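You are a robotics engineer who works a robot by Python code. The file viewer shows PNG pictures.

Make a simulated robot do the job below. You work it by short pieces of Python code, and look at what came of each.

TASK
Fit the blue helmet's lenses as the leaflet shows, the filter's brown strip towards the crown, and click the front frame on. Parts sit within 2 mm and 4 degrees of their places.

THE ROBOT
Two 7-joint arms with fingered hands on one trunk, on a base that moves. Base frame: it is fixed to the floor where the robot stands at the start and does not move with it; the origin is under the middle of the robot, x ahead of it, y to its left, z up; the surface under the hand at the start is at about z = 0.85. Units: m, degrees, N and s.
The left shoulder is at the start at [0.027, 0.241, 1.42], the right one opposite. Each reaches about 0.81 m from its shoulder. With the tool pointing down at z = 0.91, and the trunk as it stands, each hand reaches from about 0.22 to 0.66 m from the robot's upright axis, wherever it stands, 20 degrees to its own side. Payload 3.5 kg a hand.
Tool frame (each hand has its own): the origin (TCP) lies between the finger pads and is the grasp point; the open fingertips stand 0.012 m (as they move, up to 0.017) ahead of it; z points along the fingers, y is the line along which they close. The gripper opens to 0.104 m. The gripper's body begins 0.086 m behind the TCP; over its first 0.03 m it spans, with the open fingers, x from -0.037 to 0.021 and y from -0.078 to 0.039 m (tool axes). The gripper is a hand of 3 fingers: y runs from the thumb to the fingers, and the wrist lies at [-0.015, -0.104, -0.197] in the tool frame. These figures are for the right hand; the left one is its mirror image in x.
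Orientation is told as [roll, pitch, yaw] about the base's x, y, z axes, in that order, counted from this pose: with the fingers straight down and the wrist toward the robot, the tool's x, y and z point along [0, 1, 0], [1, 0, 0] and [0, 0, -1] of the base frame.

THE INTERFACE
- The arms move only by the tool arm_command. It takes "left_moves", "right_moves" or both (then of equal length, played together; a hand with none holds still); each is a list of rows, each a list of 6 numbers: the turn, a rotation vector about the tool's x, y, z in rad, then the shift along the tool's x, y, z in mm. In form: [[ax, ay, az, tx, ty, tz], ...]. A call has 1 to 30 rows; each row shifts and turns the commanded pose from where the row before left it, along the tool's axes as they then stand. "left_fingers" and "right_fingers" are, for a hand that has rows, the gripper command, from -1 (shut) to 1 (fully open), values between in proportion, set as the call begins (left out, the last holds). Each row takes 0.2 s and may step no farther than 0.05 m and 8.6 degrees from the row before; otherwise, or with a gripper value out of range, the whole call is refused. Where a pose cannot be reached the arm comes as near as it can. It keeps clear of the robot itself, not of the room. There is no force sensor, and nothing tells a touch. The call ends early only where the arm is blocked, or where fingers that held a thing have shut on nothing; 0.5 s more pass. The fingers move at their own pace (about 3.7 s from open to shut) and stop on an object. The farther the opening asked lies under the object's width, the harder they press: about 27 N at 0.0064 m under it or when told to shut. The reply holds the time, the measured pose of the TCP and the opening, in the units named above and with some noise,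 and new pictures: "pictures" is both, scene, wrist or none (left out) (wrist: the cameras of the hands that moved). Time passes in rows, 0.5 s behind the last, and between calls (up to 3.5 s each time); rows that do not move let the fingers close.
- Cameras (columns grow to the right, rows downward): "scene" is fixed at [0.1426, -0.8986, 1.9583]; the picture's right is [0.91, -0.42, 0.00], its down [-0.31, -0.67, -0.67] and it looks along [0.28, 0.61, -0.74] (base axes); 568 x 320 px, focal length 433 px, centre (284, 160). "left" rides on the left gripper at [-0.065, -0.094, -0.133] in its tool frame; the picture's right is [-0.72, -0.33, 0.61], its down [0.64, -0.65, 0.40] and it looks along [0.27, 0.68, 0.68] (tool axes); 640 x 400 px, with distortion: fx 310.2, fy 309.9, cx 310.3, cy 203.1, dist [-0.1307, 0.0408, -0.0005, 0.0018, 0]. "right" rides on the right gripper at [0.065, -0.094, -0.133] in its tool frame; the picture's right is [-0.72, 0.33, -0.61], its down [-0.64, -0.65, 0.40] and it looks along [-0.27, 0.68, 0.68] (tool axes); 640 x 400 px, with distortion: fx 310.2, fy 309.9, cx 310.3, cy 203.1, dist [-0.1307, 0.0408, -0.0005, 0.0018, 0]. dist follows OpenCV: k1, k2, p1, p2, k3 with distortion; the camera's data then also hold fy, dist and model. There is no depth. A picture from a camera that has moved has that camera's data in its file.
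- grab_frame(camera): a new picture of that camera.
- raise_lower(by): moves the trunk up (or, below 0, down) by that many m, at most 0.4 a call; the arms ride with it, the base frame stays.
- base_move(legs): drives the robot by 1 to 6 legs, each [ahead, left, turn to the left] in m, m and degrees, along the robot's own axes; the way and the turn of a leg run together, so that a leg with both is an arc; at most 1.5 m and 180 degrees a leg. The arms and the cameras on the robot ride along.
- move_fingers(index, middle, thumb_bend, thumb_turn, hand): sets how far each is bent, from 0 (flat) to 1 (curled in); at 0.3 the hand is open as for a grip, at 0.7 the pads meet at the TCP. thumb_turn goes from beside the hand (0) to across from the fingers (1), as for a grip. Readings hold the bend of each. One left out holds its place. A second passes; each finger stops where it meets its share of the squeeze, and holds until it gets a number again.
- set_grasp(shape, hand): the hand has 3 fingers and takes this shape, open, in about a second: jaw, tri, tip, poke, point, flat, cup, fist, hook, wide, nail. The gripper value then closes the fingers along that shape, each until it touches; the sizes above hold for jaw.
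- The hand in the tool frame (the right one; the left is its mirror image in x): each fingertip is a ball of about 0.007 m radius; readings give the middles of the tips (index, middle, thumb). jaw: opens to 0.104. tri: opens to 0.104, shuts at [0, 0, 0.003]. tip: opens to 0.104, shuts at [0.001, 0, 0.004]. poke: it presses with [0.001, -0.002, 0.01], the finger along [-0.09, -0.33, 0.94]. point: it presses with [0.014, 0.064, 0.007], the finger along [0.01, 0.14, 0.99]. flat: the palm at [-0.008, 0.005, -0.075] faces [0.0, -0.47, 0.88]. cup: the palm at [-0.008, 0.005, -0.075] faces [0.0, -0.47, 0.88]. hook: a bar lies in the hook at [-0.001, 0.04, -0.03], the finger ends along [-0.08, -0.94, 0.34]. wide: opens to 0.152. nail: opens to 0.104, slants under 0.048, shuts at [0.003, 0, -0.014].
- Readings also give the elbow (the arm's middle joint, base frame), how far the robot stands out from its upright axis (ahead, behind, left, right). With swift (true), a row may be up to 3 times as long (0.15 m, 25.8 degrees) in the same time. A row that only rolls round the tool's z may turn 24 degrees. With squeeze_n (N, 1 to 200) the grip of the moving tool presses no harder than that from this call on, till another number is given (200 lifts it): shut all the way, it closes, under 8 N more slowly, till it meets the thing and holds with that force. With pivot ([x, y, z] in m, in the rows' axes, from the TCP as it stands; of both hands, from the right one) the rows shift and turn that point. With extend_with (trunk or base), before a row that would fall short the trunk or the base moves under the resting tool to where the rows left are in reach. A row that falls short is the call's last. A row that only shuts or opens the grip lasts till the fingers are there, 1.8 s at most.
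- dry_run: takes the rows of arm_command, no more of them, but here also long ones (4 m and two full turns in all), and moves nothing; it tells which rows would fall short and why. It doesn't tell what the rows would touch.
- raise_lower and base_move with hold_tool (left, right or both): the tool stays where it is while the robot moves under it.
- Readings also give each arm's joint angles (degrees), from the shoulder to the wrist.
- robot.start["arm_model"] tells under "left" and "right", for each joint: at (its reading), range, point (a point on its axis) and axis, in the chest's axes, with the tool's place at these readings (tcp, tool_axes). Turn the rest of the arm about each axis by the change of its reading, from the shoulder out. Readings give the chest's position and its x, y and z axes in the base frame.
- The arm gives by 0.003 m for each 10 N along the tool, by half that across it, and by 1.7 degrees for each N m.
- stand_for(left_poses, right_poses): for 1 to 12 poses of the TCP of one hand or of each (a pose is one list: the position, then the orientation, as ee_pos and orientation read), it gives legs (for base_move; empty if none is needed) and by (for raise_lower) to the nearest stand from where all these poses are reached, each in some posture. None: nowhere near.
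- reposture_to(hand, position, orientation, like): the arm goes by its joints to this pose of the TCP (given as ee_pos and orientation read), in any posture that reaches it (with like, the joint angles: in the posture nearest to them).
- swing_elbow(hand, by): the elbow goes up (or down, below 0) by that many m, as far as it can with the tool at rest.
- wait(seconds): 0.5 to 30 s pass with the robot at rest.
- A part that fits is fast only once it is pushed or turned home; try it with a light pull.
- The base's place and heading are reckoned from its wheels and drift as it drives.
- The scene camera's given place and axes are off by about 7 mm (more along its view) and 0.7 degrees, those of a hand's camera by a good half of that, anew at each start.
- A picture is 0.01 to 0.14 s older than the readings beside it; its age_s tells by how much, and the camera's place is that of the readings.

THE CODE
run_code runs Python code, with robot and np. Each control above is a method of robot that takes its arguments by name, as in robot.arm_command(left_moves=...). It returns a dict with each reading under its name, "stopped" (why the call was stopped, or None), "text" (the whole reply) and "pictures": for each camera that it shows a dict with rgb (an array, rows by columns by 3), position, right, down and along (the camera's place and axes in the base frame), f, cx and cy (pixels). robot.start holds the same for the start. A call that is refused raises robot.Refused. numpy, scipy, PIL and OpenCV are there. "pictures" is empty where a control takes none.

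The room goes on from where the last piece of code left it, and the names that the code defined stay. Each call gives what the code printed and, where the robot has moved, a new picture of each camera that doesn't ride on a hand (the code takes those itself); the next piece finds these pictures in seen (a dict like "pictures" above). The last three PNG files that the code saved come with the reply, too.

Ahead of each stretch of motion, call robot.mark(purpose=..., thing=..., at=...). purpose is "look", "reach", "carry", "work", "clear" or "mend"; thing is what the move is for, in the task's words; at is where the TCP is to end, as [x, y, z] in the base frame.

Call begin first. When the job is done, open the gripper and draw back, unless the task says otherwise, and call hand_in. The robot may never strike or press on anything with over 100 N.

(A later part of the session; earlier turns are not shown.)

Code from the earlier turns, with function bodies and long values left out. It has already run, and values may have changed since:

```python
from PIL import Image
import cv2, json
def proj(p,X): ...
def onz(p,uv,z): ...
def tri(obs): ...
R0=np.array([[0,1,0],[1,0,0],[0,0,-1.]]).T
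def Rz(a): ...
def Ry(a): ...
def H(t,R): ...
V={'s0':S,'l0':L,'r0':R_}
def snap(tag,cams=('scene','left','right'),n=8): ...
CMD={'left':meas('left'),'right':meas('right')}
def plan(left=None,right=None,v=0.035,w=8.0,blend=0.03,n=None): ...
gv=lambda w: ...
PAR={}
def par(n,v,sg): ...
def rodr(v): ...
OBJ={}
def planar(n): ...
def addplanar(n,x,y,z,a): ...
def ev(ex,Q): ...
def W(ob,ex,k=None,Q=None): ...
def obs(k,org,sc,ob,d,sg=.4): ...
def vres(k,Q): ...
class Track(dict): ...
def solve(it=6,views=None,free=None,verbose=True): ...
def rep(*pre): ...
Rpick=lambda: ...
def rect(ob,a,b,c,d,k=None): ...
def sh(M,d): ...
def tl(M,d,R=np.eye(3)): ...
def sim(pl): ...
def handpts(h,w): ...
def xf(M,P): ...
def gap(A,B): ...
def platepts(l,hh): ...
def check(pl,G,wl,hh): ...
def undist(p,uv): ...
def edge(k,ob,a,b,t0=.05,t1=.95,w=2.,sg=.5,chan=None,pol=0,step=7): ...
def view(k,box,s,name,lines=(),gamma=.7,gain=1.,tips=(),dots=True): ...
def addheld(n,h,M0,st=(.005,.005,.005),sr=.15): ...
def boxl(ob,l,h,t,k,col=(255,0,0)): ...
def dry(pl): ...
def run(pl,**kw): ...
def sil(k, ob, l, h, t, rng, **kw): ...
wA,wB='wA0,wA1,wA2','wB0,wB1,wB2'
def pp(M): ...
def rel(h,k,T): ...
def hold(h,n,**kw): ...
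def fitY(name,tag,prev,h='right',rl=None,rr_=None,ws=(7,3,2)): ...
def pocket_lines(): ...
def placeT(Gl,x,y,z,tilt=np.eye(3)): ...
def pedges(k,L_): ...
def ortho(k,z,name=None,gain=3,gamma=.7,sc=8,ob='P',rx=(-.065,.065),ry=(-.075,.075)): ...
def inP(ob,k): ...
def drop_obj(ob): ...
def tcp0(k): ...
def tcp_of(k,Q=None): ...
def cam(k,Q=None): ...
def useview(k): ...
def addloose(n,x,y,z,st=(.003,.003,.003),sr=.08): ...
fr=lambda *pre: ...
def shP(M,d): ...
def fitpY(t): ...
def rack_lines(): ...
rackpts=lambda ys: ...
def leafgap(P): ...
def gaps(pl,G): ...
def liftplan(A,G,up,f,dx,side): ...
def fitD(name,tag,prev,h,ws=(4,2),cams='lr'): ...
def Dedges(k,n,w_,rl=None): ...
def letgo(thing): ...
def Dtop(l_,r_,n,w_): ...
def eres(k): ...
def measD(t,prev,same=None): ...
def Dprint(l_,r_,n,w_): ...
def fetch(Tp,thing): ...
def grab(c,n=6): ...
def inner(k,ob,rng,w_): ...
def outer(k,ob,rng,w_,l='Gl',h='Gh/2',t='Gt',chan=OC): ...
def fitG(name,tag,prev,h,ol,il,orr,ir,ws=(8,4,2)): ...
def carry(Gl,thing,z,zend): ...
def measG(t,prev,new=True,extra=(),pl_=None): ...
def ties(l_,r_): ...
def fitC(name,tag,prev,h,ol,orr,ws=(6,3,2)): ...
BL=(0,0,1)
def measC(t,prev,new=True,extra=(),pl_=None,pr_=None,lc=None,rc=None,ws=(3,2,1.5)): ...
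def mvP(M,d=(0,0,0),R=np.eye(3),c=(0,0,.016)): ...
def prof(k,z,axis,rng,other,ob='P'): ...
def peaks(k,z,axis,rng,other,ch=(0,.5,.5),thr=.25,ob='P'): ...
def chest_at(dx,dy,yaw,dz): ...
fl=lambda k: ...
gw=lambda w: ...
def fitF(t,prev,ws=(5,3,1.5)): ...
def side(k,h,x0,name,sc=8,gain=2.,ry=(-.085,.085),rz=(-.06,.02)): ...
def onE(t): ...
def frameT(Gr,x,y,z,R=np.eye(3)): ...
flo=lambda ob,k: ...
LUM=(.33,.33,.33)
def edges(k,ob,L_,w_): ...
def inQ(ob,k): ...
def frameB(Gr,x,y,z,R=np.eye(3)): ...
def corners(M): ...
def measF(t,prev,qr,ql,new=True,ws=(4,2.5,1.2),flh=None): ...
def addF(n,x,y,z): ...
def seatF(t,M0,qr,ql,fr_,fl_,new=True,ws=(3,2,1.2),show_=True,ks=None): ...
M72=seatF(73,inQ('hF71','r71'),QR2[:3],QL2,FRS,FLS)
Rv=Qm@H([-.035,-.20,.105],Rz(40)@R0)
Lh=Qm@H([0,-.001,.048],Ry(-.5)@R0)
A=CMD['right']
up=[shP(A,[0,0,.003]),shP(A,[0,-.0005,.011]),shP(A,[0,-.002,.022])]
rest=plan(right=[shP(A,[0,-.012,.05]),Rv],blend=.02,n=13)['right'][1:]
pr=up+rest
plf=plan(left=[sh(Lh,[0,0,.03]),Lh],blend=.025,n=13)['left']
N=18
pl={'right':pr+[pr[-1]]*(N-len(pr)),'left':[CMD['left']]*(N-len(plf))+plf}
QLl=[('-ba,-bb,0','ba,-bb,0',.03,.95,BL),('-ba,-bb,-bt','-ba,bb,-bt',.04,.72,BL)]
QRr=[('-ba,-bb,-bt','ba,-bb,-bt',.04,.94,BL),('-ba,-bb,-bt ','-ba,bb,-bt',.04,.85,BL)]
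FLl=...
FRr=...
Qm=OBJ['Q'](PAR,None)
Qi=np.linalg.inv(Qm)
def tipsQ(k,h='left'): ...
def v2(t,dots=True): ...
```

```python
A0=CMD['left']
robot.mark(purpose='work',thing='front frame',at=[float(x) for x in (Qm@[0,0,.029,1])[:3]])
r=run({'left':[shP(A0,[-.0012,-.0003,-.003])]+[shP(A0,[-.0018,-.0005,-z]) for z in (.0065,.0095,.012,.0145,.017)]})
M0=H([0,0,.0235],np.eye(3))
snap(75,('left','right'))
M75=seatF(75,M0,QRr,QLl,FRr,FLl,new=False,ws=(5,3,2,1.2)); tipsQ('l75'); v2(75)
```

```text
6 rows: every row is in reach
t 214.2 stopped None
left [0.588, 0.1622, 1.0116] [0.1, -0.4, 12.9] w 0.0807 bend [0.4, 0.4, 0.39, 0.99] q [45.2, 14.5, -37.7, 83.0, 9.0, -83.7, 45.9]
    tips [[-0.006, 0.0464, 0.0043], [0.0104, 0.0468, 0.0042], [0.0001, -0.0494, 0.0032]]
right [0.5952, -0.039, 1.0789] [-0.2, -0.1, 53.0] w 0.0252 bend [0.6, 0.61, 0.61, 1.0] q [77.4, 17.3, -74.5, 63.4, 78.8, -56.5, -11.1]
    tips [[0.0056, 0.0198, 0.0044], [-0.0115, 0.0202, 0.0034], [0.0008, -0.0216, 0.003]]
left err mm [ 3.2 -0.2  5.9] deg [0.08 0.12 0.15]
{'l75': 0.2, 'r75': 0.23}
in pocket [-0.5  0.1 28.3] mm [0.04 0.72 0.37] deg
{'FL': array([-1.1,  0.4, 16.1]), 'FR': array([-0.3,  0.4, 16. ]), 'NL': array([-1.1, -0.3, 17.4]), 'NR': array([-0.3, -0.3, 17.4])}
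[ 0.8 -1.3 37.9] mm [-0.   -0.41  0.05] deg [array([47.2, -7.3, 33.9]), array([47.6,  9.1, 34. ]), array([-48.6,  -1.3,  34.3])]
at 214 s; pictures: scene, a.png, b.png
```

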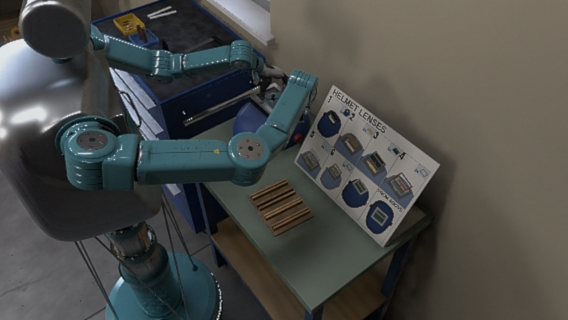

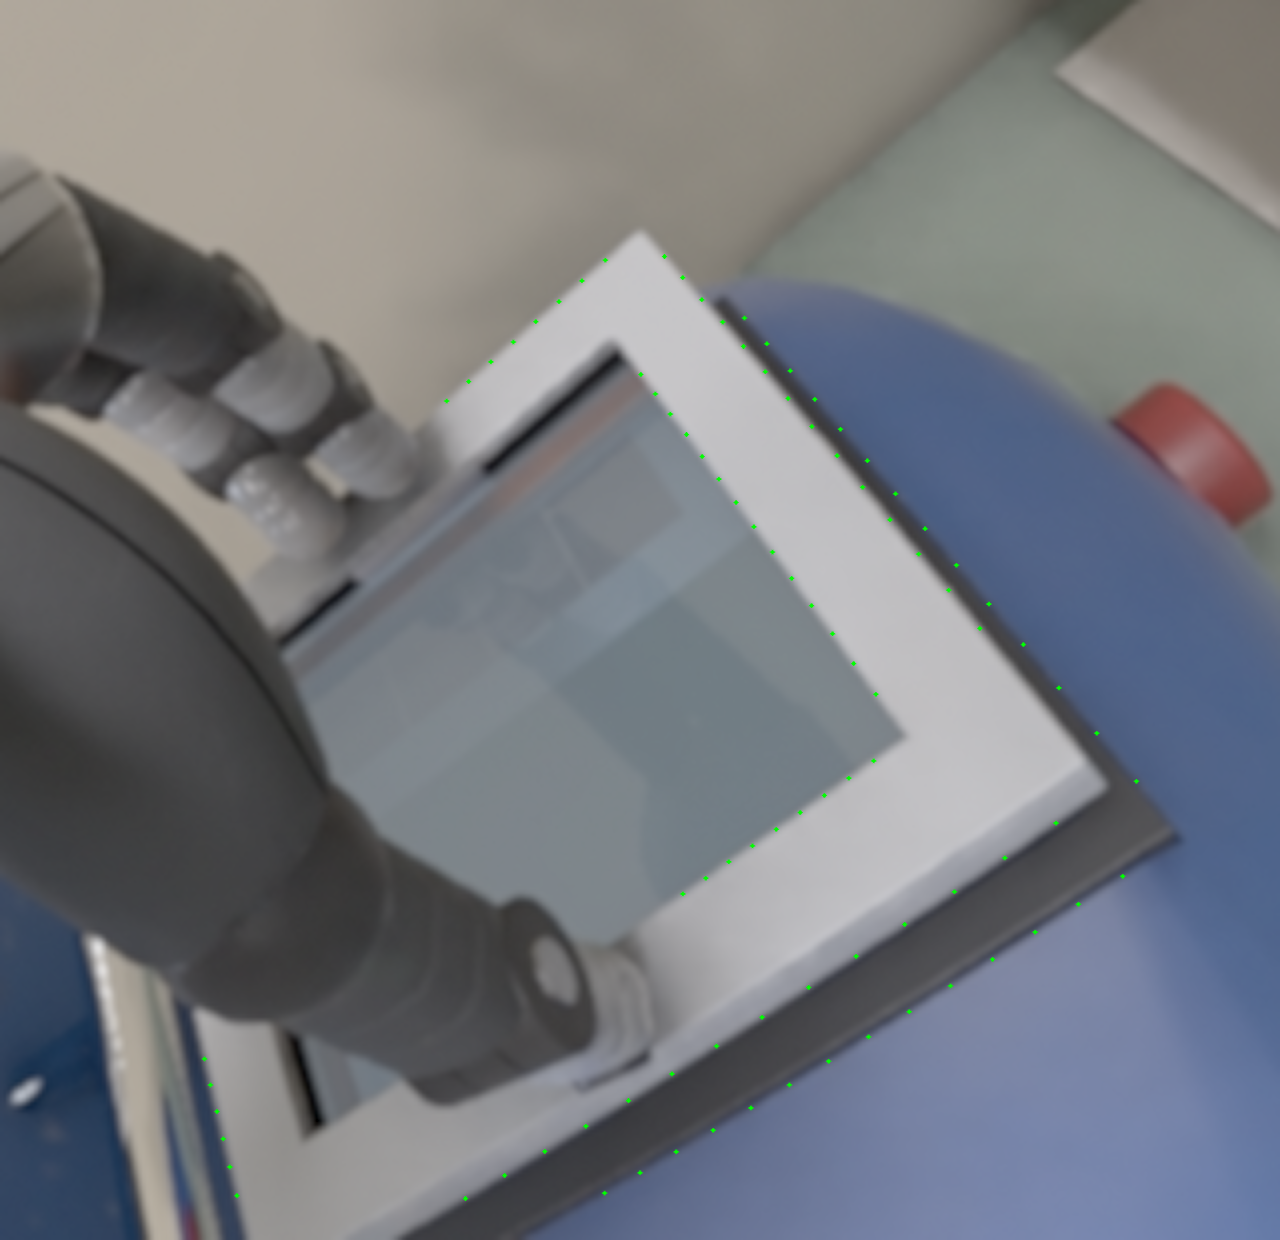

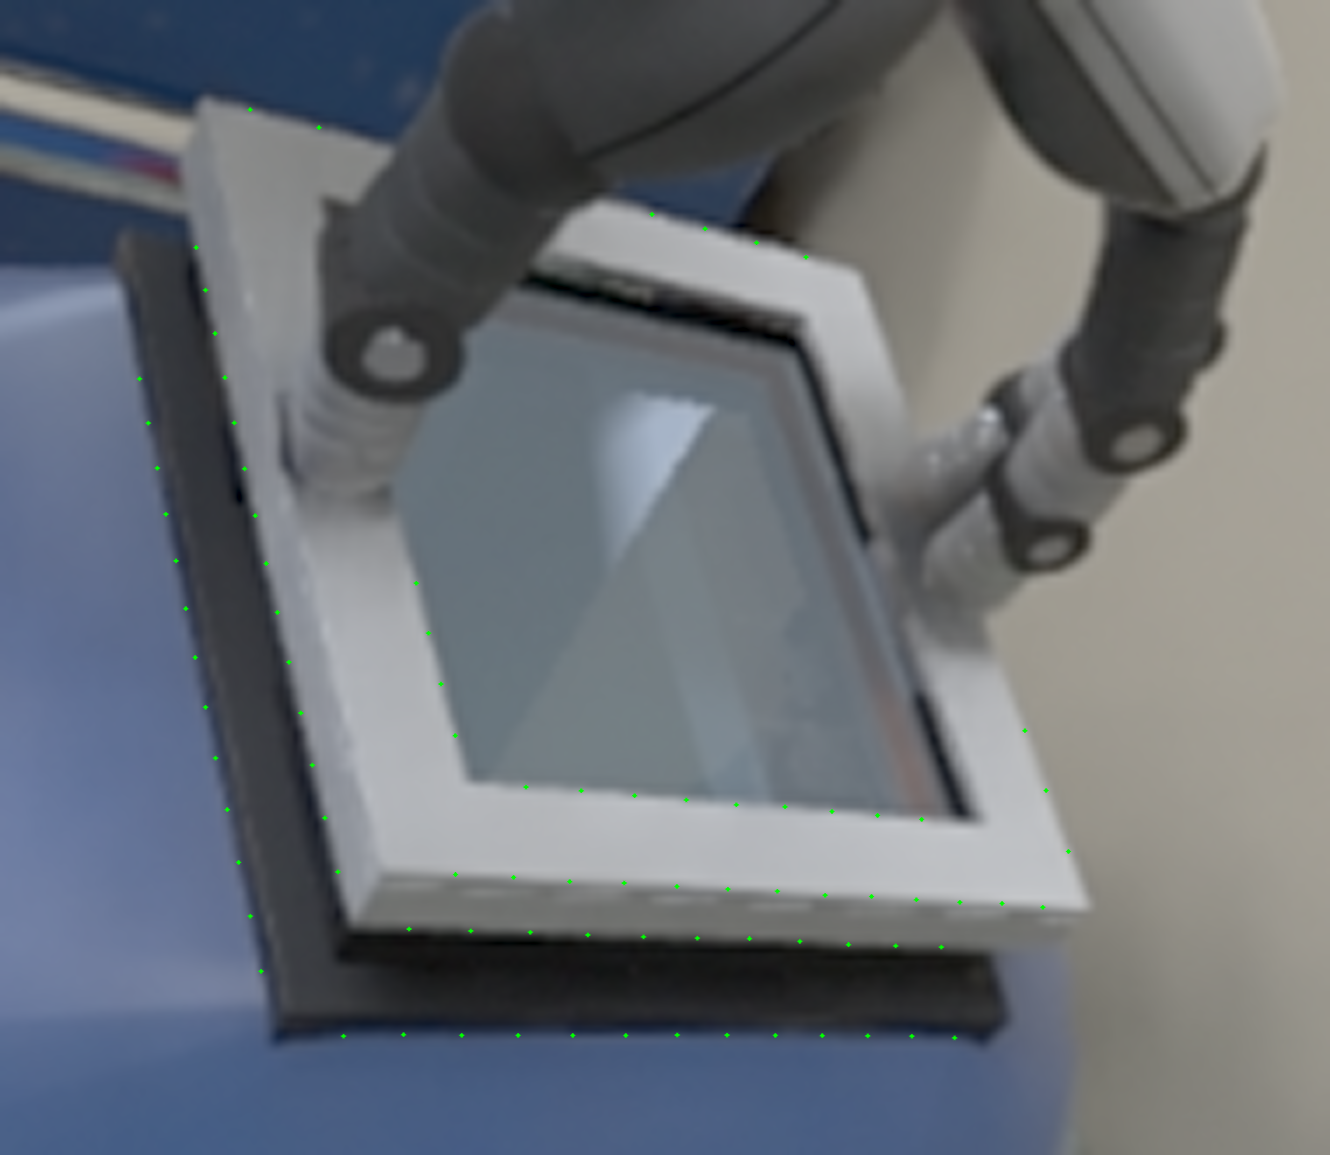

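```python
print([k for k in OBJ])
import re
for nme in OBJ:
    m=re.match(r'g([DGCY])(\d+)$',nme)
    if m and 'l'+m.group(2) in V:
        k='l'+m.group(2); M=inP(nme,k); t=PAR[m.group(1)+'t']
        if M[2,3]<.04 and abs(M[0,3])<.02:
            print(nme,pp(M),'bottom corners z',[round(float((M@[sx*.045,sy*.055,-t,1])[2]*1000),1) for sx,sy in ((1,1),(1,-1),(-1,1),(-1,-1))])
rep('Dt','Gt','wh','oa','ob','wt','Kz')
view('l75',(290,150,400,270),10,'a.png',gamma=.5,gain=1.5,dots=False); view('r75',(170,25,260,85),14,'b.png',gamma=.5,gain=2.5,dots=False)
view('r67',(170,190,300,300),9,'c.png',gamma=.5,gain=3.5,dots=False)
```

```text
['W', 'K', 'P', 'F', 'hY', 'hY6', 'hY9', 'hY10', 'hY11', 'hY12', 'hY13', 'gY14', 'gY15', 'gY16', 'pY17', 'pY18', 'hD21', 'hD22', 'hD23', 'gD24', 'gD25', 'gD26', 'gD27', 'gD28', 'pD29', 'hG32', 'hG33', 'hG34', 'hG35', 'hG36', 'gG37', 'gG38', 'gG39', 'gG40', 'pG41', 'hC43', 'hC44', 'hC45', 'hC46', 'gC47', 'gC48', 'gC49', 'gC50', 'gC51', 'gC52', 'gC53', 'hF59', 'E', 'hF62', 'hF63', 'hF64', 'hF65', 'hF66', 'Q', 'hF67', 'hF68', 'hF69', 'hF70', 'hF71', 'pF72', 'pF73', 'pF74', 'pF75']
gY16 [-10.1  -0.8  17.9] mm [-0.36 -1.25 -0.1 ] deg bottom corners z [17.4, 18.1, 15.5, 16.2]
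gD25 [ 0.7  0.2 33.9] mm [-0.12  1.22  0.01] deg bottom corners z [28.4, 28.6, 30.3, 30.5]
gD26 [-0.9  0.5 21.2] mm [ 0.12  0.06 -0.16] deg bottom corners z [16.8, 16.6, 16.9, 16.7]
gD27 [ 0.8 -0.3 16.2] mm [-2.46 -0.18 -0.51] deg bottom corners z [9.6, 14.3, 9.3, 14.0]
gD28 [ 0.8  1.  15.7] mm [ 0.32  0.02 -0.16] deg bottom corners z [11.5, 10.9, 11.6, 11.0]
gG38 [ 0.1 -1.1 33.4] mm [-1.02  0.4  -0.21] deg bottom corners z [30.6, 32.6, 31.2, 33.2]
gG39 [-0.5 -0.3 18.6] mm [-0.57  0.17 -0.26] deg bottom corners z [16.4, 17.5, 16.7, 17.8]
gG40 [ 1.5  0.6 12.1] mm [-0.28 -0.13  0.43] deg bottom corners z [10.4, 10.9, 10.2, 10.7]
gC48 [ 1.  -2.3 28.9] mm [-0.3  -0.53  0.18] deg bottom corners z [28.0, 28.6, 27.2, 27.7]
gC49 [-1.1 -0.3 18.8] mm [-0.27 -0.52  0.06] deg bottom corners z [18.0, 18.5, 17.2, 17.7]
gC50 [ 0.6 -0.1 16.7] mm [-1.95  0.11 -0.59] deg bottom corners z [13.8, 17.5, 13.9, 17.7]
gC51 [ 0.6 -0.2 16.9] mm [-2.42 -0.25 -0.74] deg bottom corners z [13.8, 18.4, 13.4, 18.0]
gC52 [ 0.  -0.4 15.1] mm [-1.57  1.12  0.17] deg bottom corners z [11.7, 14.7, 13.4, 16.5]
gC53 [ 0.5 -0.4 13.7] mm [-0.98 -0.12 -0.28] deg bottom corners z [11.9, 13.7, 11.7, 13.5]
Kz=858.8±0.4  oa=49.4±0.1  ob=59.6±0.1  wt=4.3±0.1  wh=14.4±0.1  Dt=4.4±0.1  Gt=1.5±0.1
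at 214 s; pictures: a.png, b.png, c.png
```

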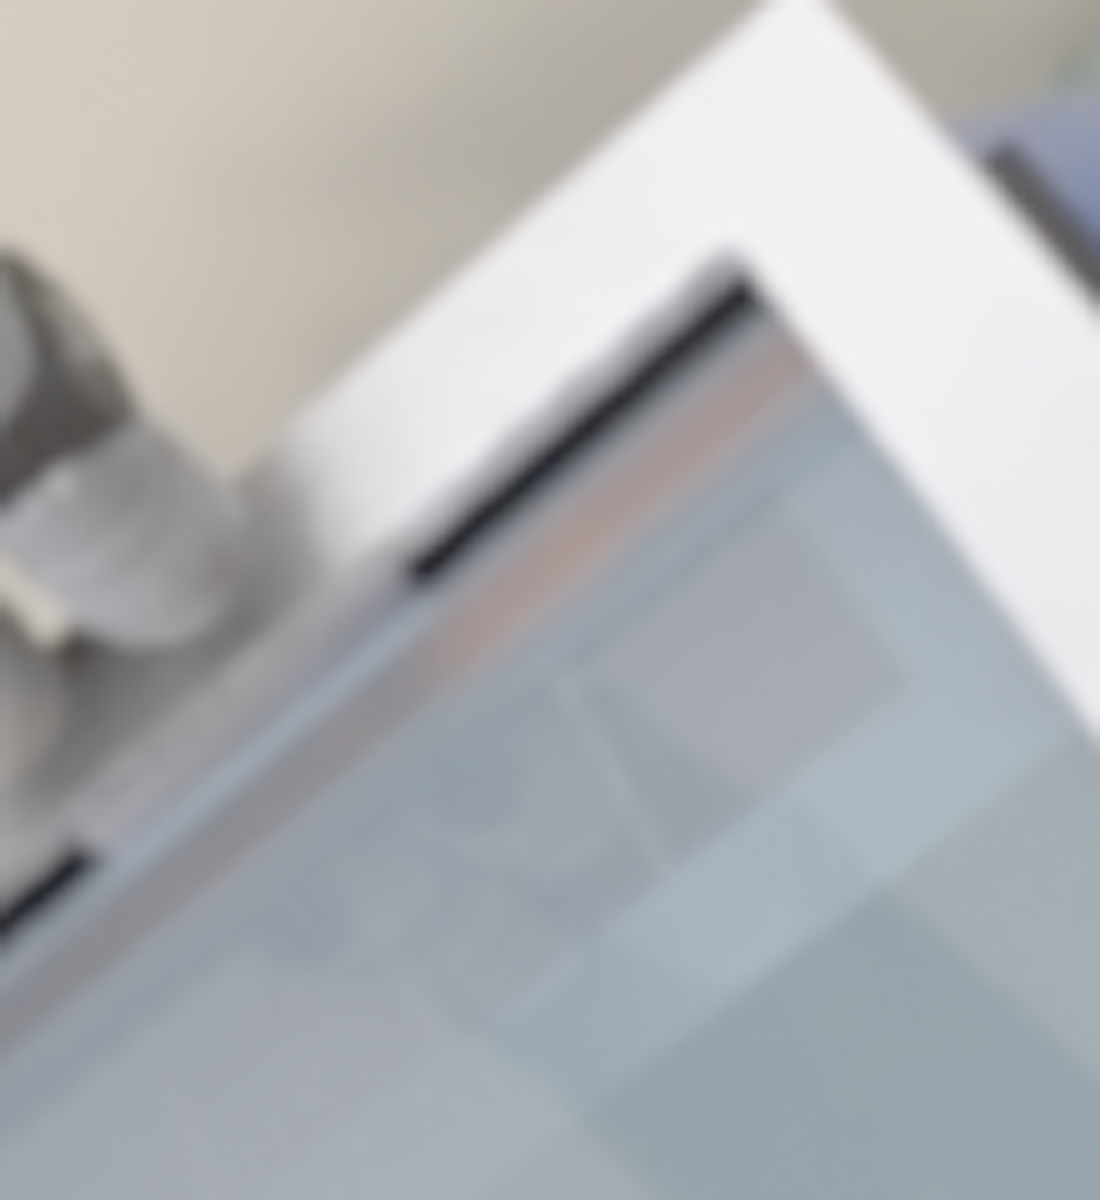

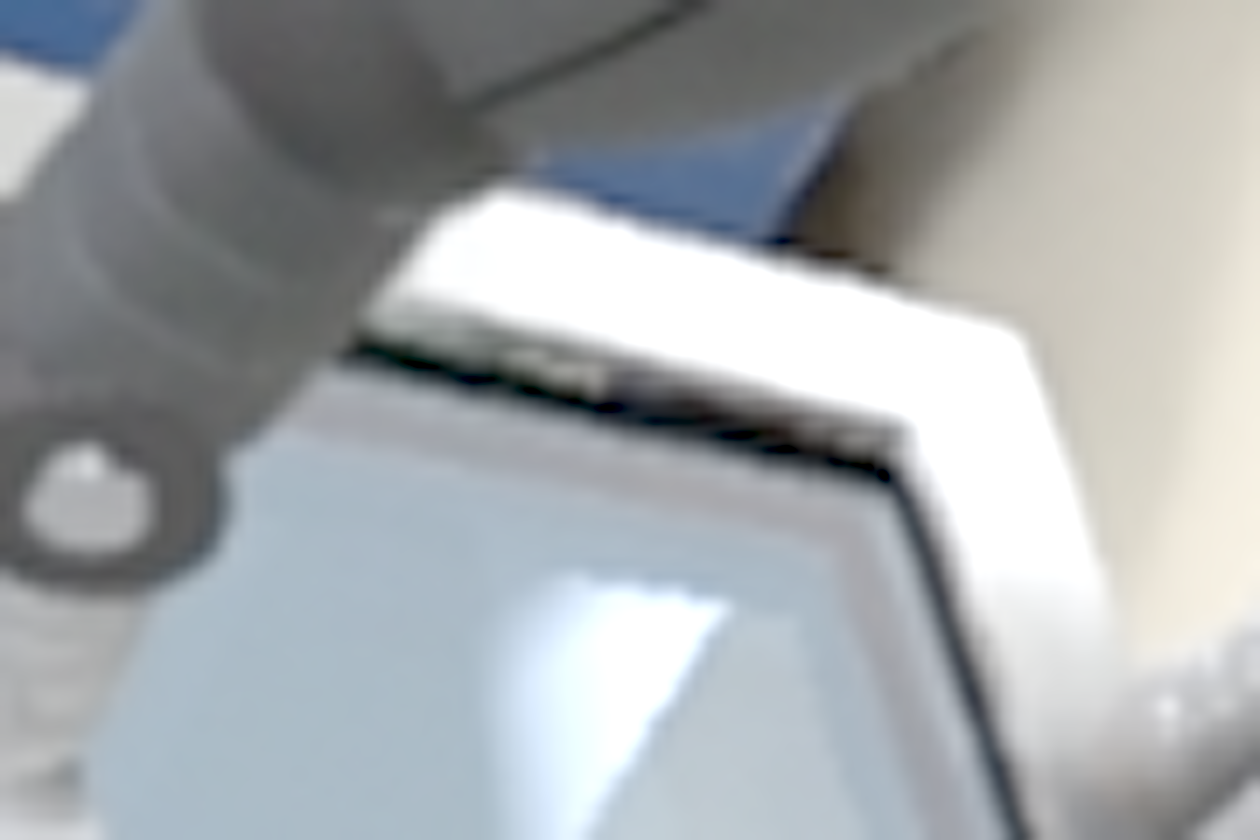

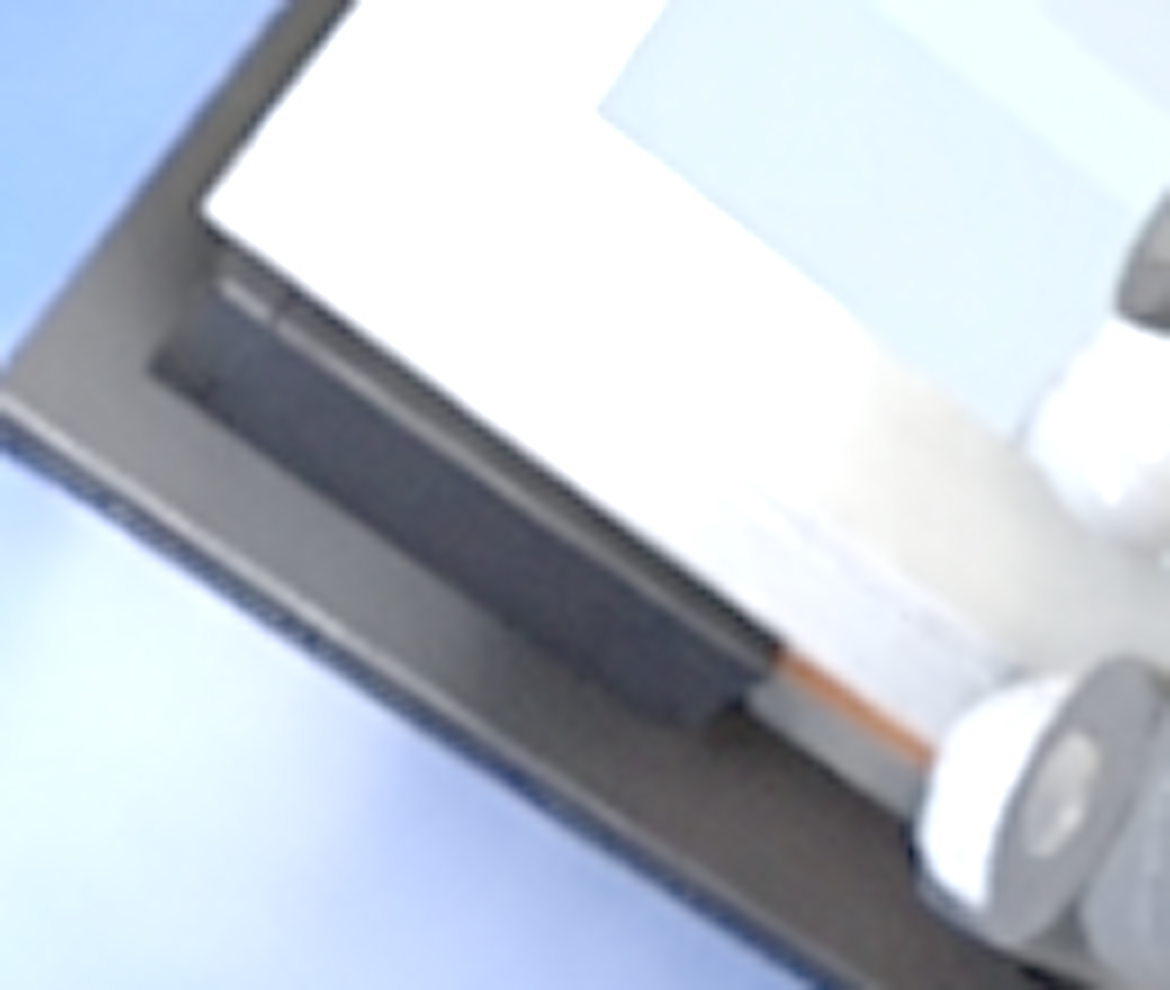

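```python
sp={'r55':((80,150),(546,466)),'r56':((60,100),(768,588)),'r58':((60,100),(777,596)),'r59':((60,100),(686,650)),'r60':((130,50),(635,551)),'r61':((130,50),(629,554)),'r62':((130,50),(639,552)),'r63':((130,50),(553,621))}
ob_=[]
for k,(o,uv) in sp.items():
    u=np.array(o)+np.array(uv)/4; g=V[k]['rgbf'].mean(2); x0,y0=int(u[0])-4,int(u[1])-4; pt=g[y0:y0+9,x0:x0+9]
    yy,xx=np.mgrid[0:9,0:9]; m=(np.abs(xx-4)>2)|(np.abs(yy-4)>2); cf=np.linalg.lstsq(np.c_[xx[m],yy[m],np.ones(m.sum())],pt[m],rcond=None)[0]
    d=np.clip(cf[0]*xx+cf[1]*yy+cf[2]-pt,0,None); d=np.clip(d-.3*d.max(),0,None); c=np.array([(d*xx).sum(),(d*yy).sum()])/d.sum()+[x0+.5,y0+.5]
    ob_.append((cam(k),c)); print(k,u,c.round(2),[onz(cam(k),c,z)[:2].round(4) for z in (.848,.851)])
print(tri([o for o,k in zip(ob_,sp) if k in('r55','r56','r59','r60','r61')]))
view('r55',(325,25,405,105),14,'a.png',gamma=.7,gain=1.3,dots=False)
# leaflet plane views
a,b=W('W',wA),W('W',wB); c=np.array([.672,-.42,.855]); nL=np.cross(a-b,c-b); nL/=np.linalg.norm(nL)
def onleaf(k,uv):
    p=cam(k); X0=np.array(p['position']); X1=onz(p,uv,.8); t=(b-X0)@nL/((X1-X0)@nL); return X0+t*(X1-X0)
for nm,X in (('final',onleaf('r55',(365,62))),('step6',onleaf('l55',(408,93)))):
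    L_=[]
    for k in V:
        if k[0]=='s': continue
        p=cam(k); d=X-p['position']; 
        if d@np.array(p['along'])/np.linalg.norm(d)<.6: continue
        uv=proj(p,X)
        if 15<uv[0]<625 and 15<uv[1]<385: L_.append((round(float(np.linalg.norm(d)),3),k,uv.round()))
    print(nm,sorted(L_,key=lambda x:x[0])[:10])
```

```text
r55 [216.5 266.5] [216.78 266.66] [array([ 0.4882, -0.3505]), array([ 0.4867, -0.3505])]
r56 [252. 247.] [252.13 247.12] [array([ 0.4886, -0.3506]), array([ 0.4866, -0.3506])]
r58 [254.25 249.  ] [254.54 249.22] [array([ 0.4891, -0.3504]), array([ 0.4871, -0.3503])]
r59 [231.5 262.5] [231.15 262.58] [array([ 0.4884, -0.3507]), array([ 0.4867, -0.3506])]
r60 [288.75 187.75] [288.79 187.96] [array([ 0.489 , -0.3503]), array([ 0.486 , -0.3507])]
r61 [287.25 188.5 ] [287.38 188.8 ] [array([ 0.49  , -0.3503]), array([ 0.4865, -0.3508])]
r62 [289.75 188.  ] [289.56 188.01] [array([ 0.4902, -0.3508]), array([ 0.4867, -0.3513])]
r63 [268.25 205.25] [268.24 205.39] [array([ 0.4887, -0.3497]), array([ 0.4858, -0.3501])]
(array([ 0.4872, -0.3506,  0.8502]), [0.1, 0.0, 0.0, 0.2, 0.2])
final [(0.316, 'r58', array([408.,  27.])), (0.317, 'r57', array([411.,  24.])), (0.319, 'r56', array([405.,  27.])), (0.325, 'r59', array([381.,  51.])), (0.331, 'r55', array([365.,  62.])), (0.378, 'r60', array([412.,  21.])), (0.384, 'r1', array([290., 163.])), (0.384, 'r61', array([398.,  29.])), (0.385, 'r62', array([399.,  28.])), (0.39, 'r63', array([381.,  47.]))]
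step6 [(0.283, 'r4', array([474., 320.])), (0.286, 'r3', array([475., 314.])), (0.297, 'r42', array([398., 385.])), (0.32, 'r2', array([400., 331.])), (0.348, 'r5', array([366., 347.])), (0.372, 'r1', array([213., 131.])), (0.433, 'r0', array([189., 165.])), (0.445, 'l55', array([408.,  93.])), (0.446, 'l56', array([409.,  92.])), (0.446, 'l59', array([409.,  92.]))]
at 214 s; pictures: a.png
```

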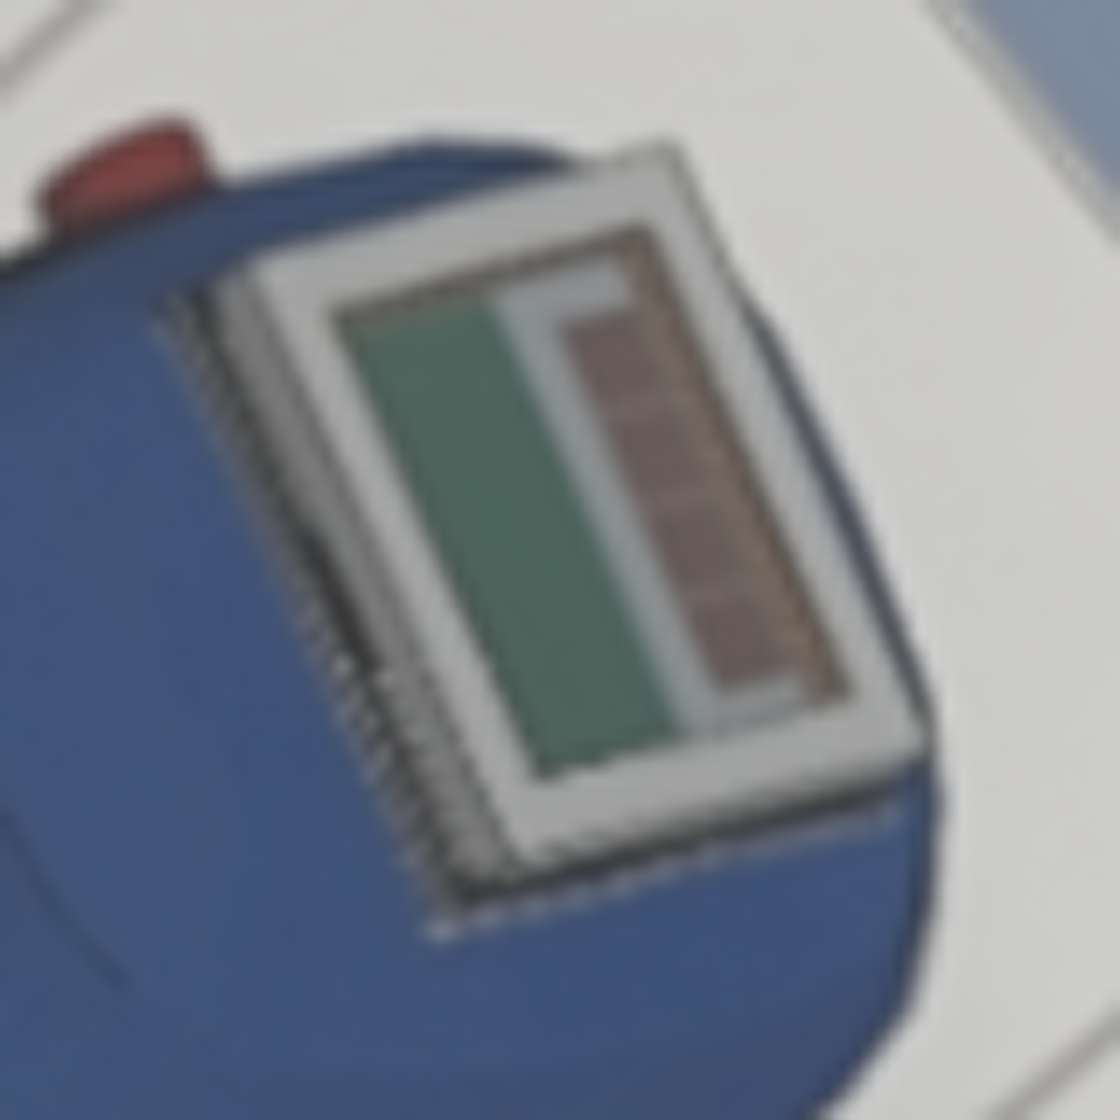

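```python
ex=(c-b)/np.linalg.norm(c-b); ey=(a-b)-((a-b)@ex)*ex; ey/=np.linalg.norm(ey)
def leafview(k,X,hw=.06,sc=5):
    p=cam(k); s=np.arange(-hw,hw,.001/sc); VV,UU=np.meshgrid(-s,s,indexing='ij')
    uv=(proj(p,(X+UU[...,None]*ex+VV[...,None]*ey).reshape(-1,3))-.5).reshape(*UU.shape,2).astype(np.float32)
    im=cv2.remap(p['rgbf'],uv[...,0],uv[...,1],cv2.INTER_CUBIC); return (255*np.clip(im*1.3/255,0,1)**.8).astype(np.uint8)
X6=onleaf('l55',(408,93)); X7=onleaf('r55',(365,62))
Image.fromarray(np.vstack([np.hstack([leafview(k,X6) for k in ks]) for ks in (('r4','r3'),('r2','r1'))])).save('a.png')
Image.fromarray(np.vstack([np.hstack([leafview(k,X7,.04,8) for k in ks]) for ks in (('r55','r59'),('r56','r63'))])).save('b.png')
```

```text
at 214 s; pictures: a.png, b.png
```

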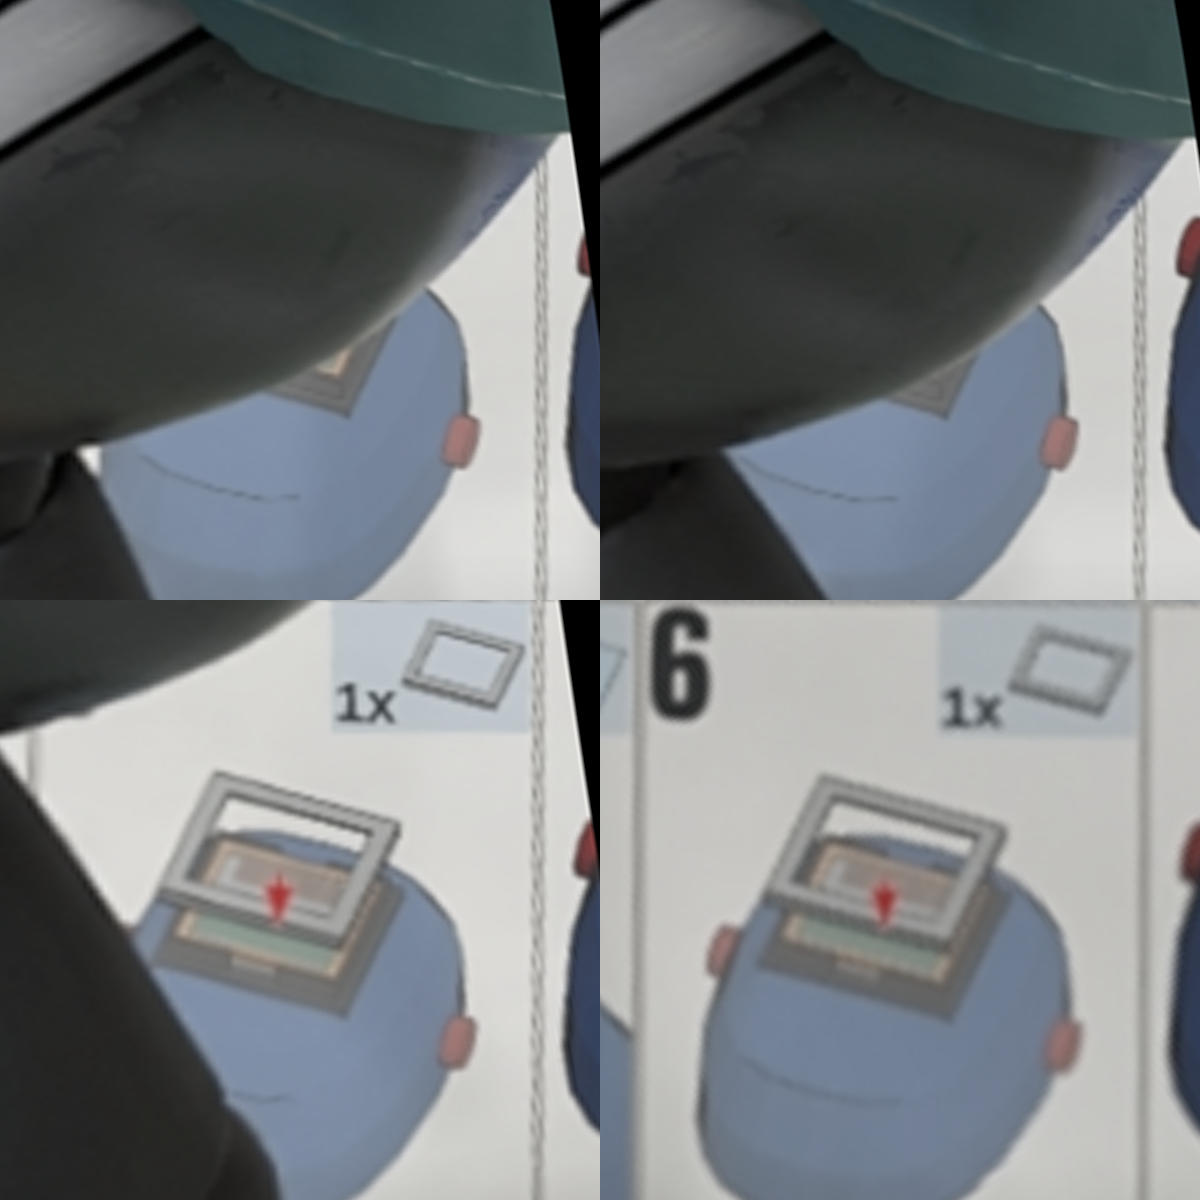

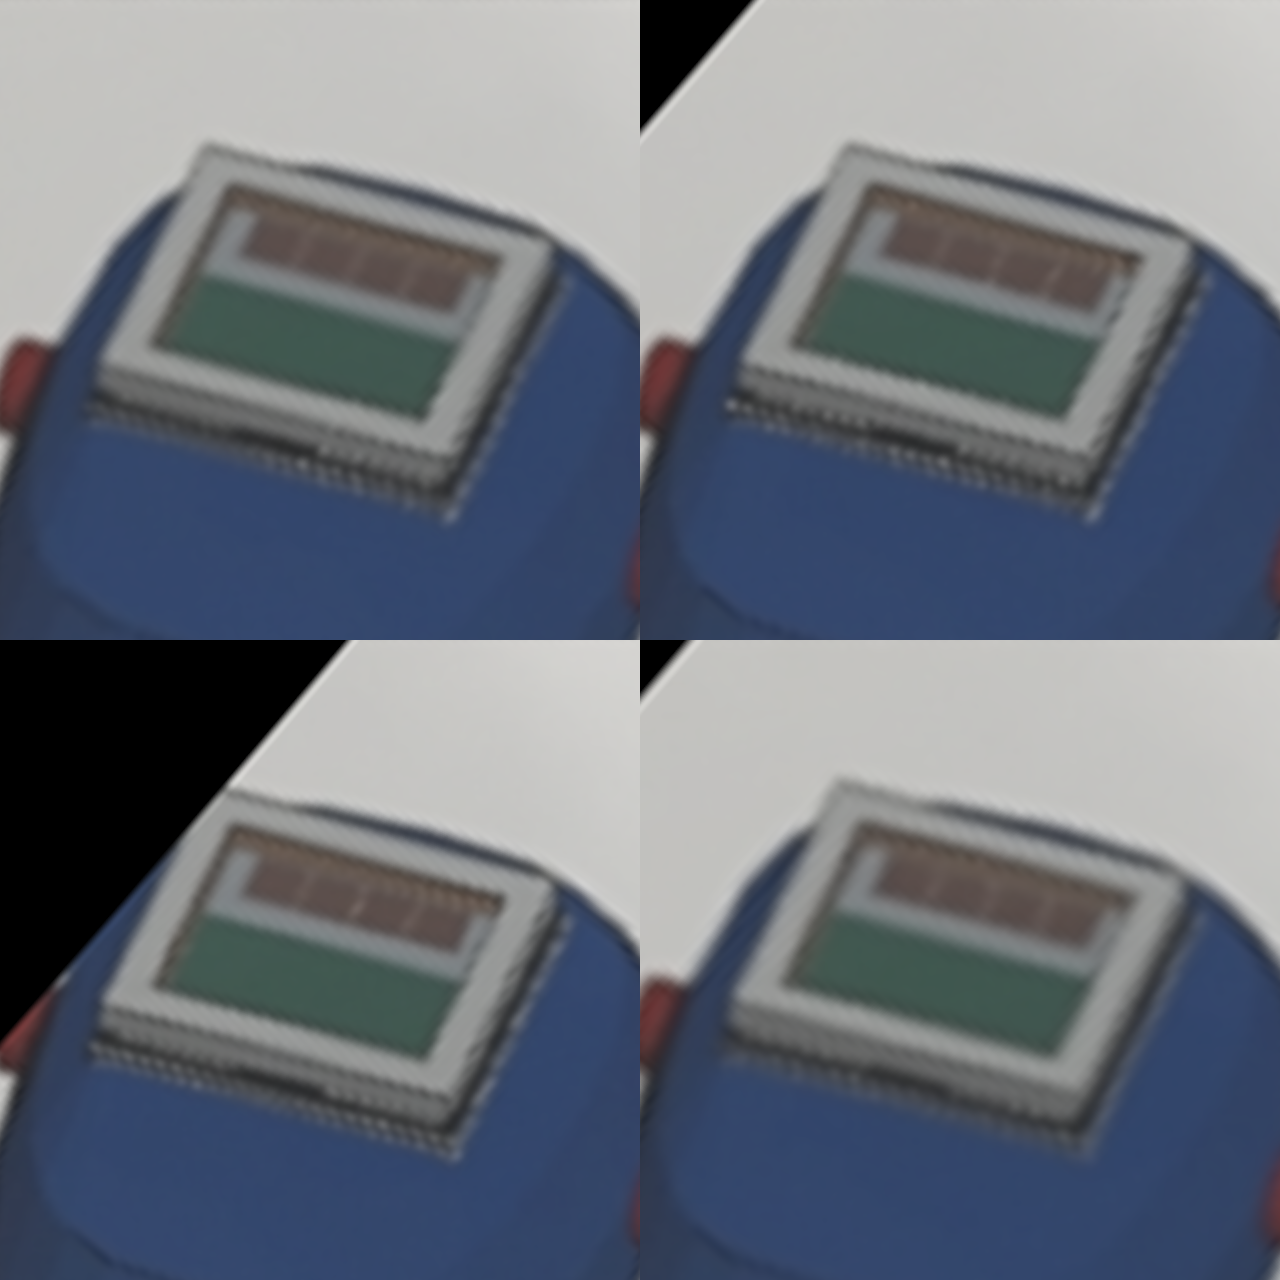

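```python
A=CMD['left']
r=run({'left':[shP(A,[-.0002*i,0,-.0015*i]) for i in (1,2,3)]})
snap(76,('left','right')); useview('l76')
z=(Qi@tcp_of('l76'))[2,3]-.0096
M76=seatF(76,H([0,0,z],np.eye(3)),QRr,QLl,FRr,FLl,new=False,ws=(4,3,2,1.2)); tipsQ('l76'); v2(76)
```

```text
3 rows: every row is in reach
t 215.2 stopped None
left [0.5869, 0.1594, 1.012] [-0.2, 0.0, 12.8] w 0.0744 bend [0.42, 0.41, 0.42, 0.99] q [45.3, 14.3, -37.6, 82.7, 9.3, -83.7, 45.7]
    tips [[-0.0055, 0.043, 0.0034], [0.0114, 0.0449, 0.0037], [0.0012, -0.0471, 0.0029]]
right [0.5948, -0.0391, 1.0792] [-0.2, -0.1, 53.0] w 0.0252 bend [0.6, 0.61, 0.61, 1.0] q [77.4, 17.3, -74.5, 63.4, 78.8, -56.5, -11.1]
    tips [[0.0056, 0.0198, 0.0044], [-0.0115, 0.0202, 0.0034], [0.0008, -0.0216, 0.003]]
left err mm [ 2.7 -2.9 10.8] deg [-0.31  0.44  0.04]
{'l76': 0.23, 'r76': 0.26}
in pocket [-0.3  0.1 27.7] mm [-0.01  1.17  0.33] deg
{'FL': array([-1. ,  0.4, 15. ]), 'FR': array([-0.2,  0.4, 15. ]), 'NL': array([-0.9, -0.2, 17.2]), 'NR': array([-0.2, -0.2, 17.2])}
[-0.5 -2.3 37.2] mm [-0.2  -0.03 -0.06] deg [array([42.5, -7.9, 33.8]), array([44.4,  9. , 33.4]), array([-47.6,  -1.1,  34.2])]
at 215 s; pictures: scene, a.png, b.png
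```

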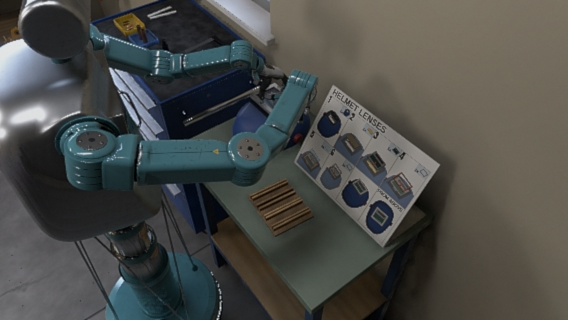

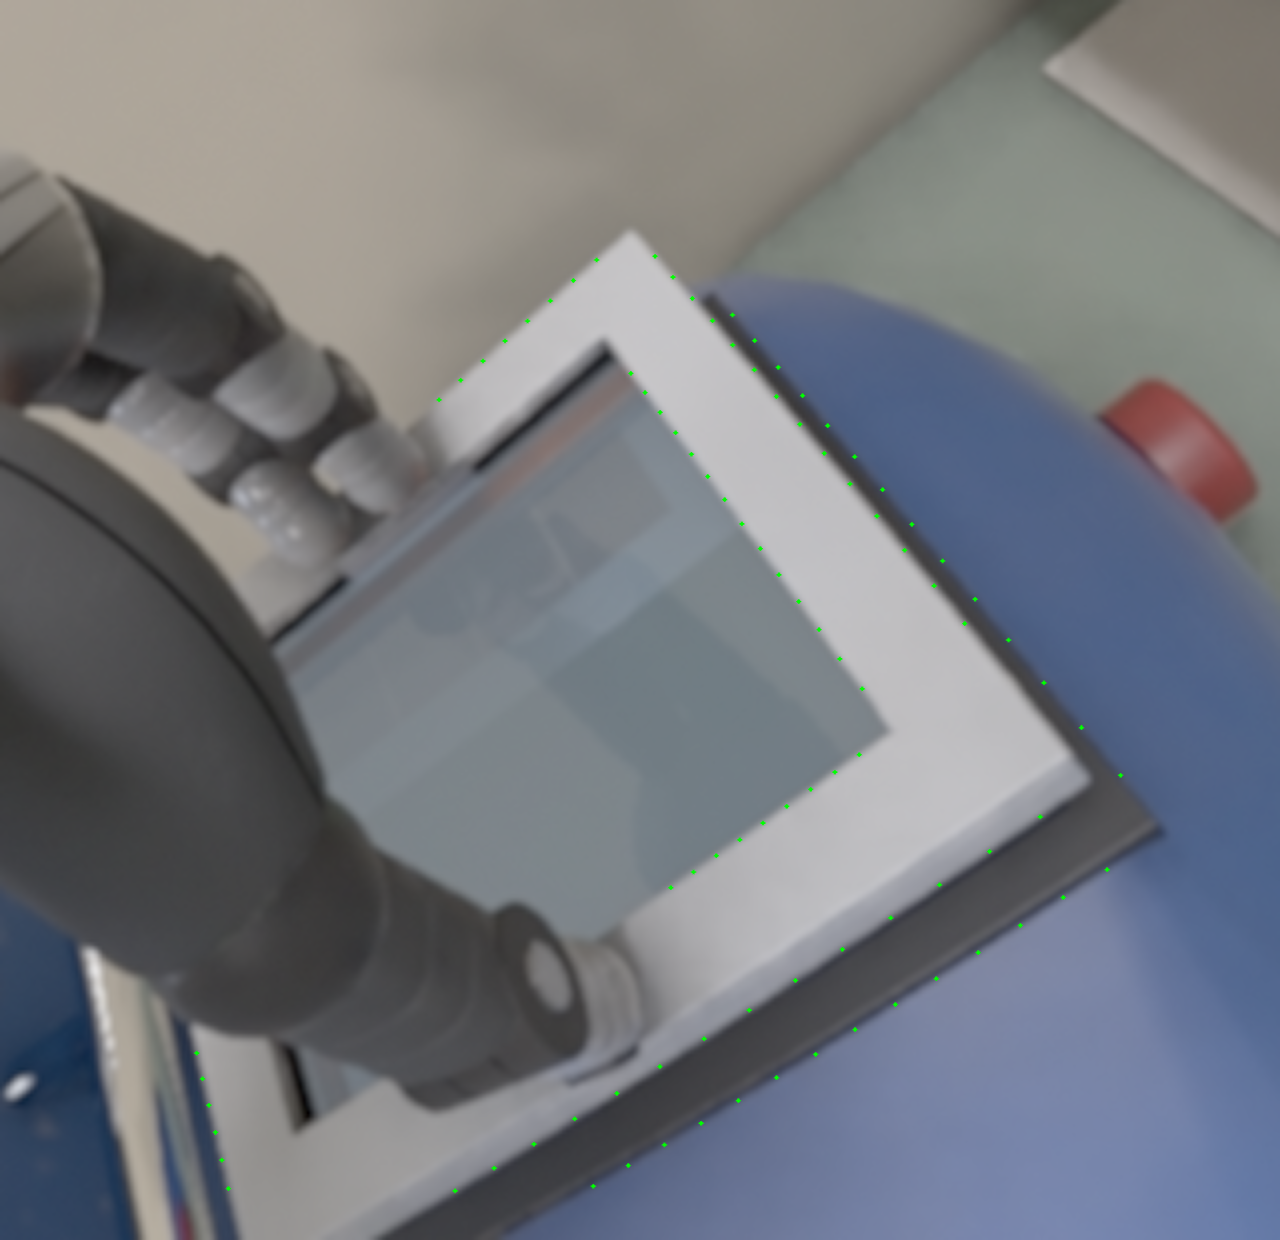

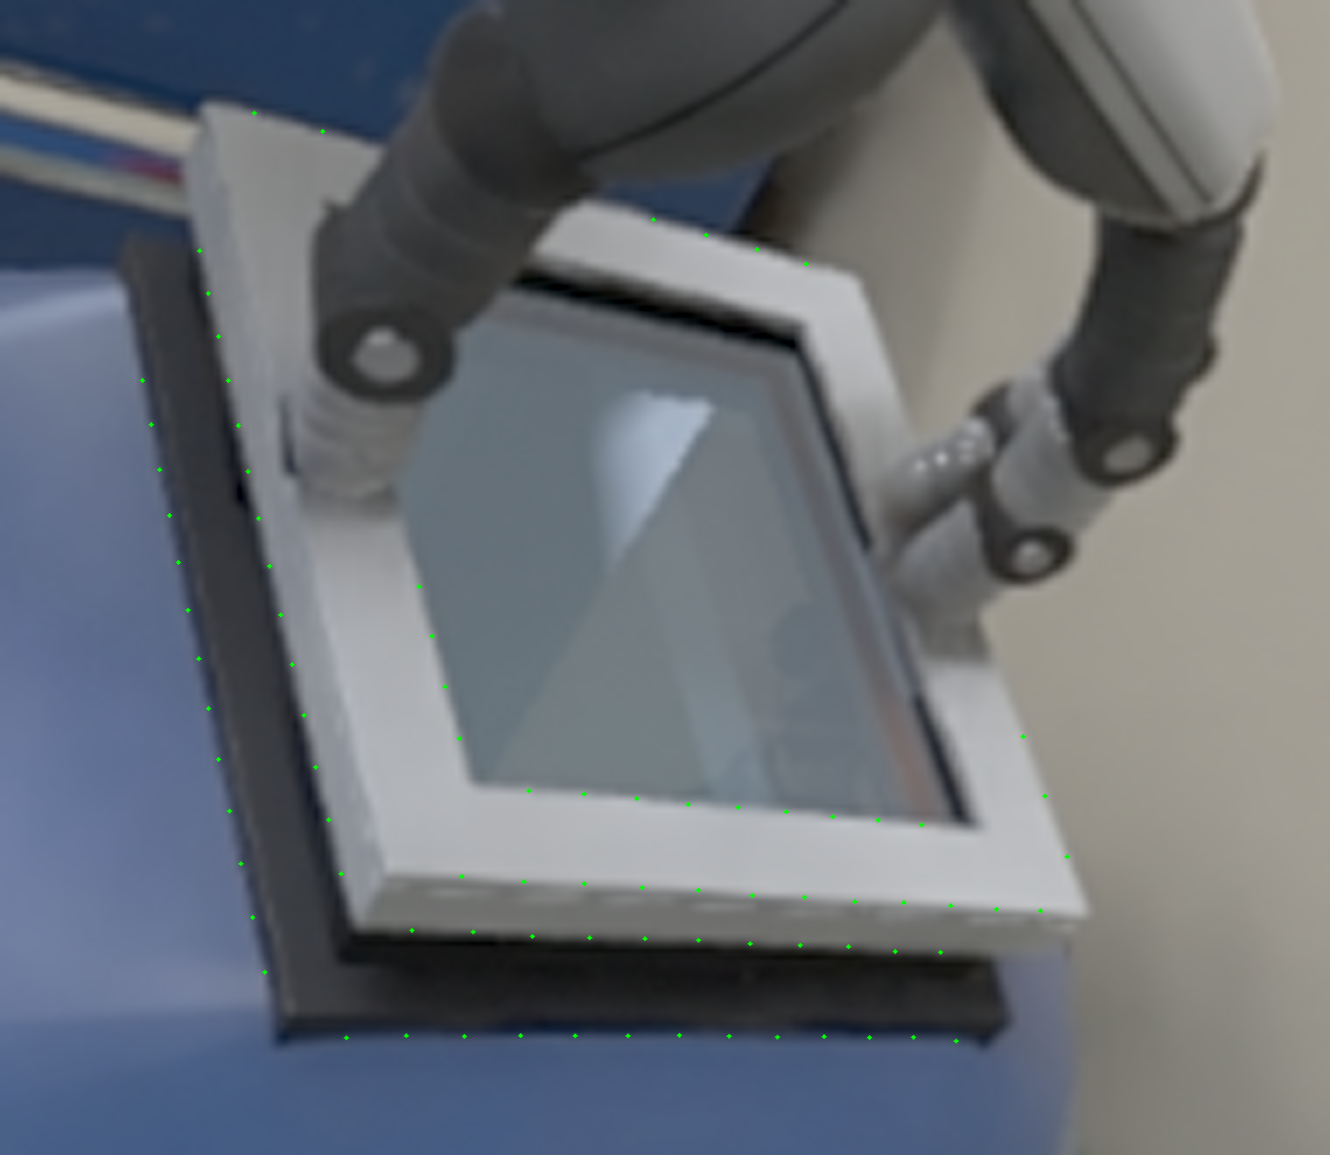

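```python
A=CMD['left']
robot.mark(purpose='mend',thing='front frame',at=[float(x) for x in shP(A,[0,0,.0175])[:3,3]])
r=run({'left':[shP(A,[0,0,z]) for z in (.005,.010,.0145,.0175)]})
M77=seatF(77,H([0,0,.028],Ry(1)),QRr,QLl,FRr,FLl,ws=(5,3,2,1.2)); tipsQ('l77'); v2(77)
```

```text
4 rows: every row is in reach
t 216.5 stopped None
left [0.5849, 0.16, 1.0176] [0.1, -0.7, 12.9] w 0.0789 bend [0.4, 0.4, 0.4, 0.99] q [45.2, 14.6, -37.7, 84.6, 8.5, -85.0, 46.0]
    tips [[-0.0053, 0.0461, 0.0039], [0.011, 0.045, 0.004], [0.0, -0.0468, 0.0032]]
right [0.5955, -0.039, 1.0789] [-0.2, -0.1, 53.0] w 0.0252 bend [0.6, 0.61, 0.61, 1.0] q [77.5, 17.3, -74.5, 63.5, 78.8, -56.5, -11.0]
    tips [[0.0056, 0.0198, 0.0044], [-0.0115, 0.0202, 0.0034], [0.0008, -0.0216, 0.003]]
left err mm [ 0.7 -2.3 -1.1] deg [ 0.14 -0.17  0.15]
{'l77': 0.29, 'r77': 0.22}
in pocket [-0.2  0.2 24.8] mm [-1.39  4.43  0.28] deg
{'FL': array([-1.6,  0.1,  7.6]), 'FR': array([-0.9,  0.1, 10.6]), 'NL': array([-1.3, -0.3, 15.9]), 'NR': array([-0.6, -0.3, 18.9])}
[-1.2 -1.2 43.6] mm [ 0.17 -0.7   0.04] deg [array([45. , -6.5, 40.3]), array([43.9,  9.8, 40.2]), array([-47.9,  -1.3,  39.9])]
at 216 s; pictures: scene, a.png, b.png
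```

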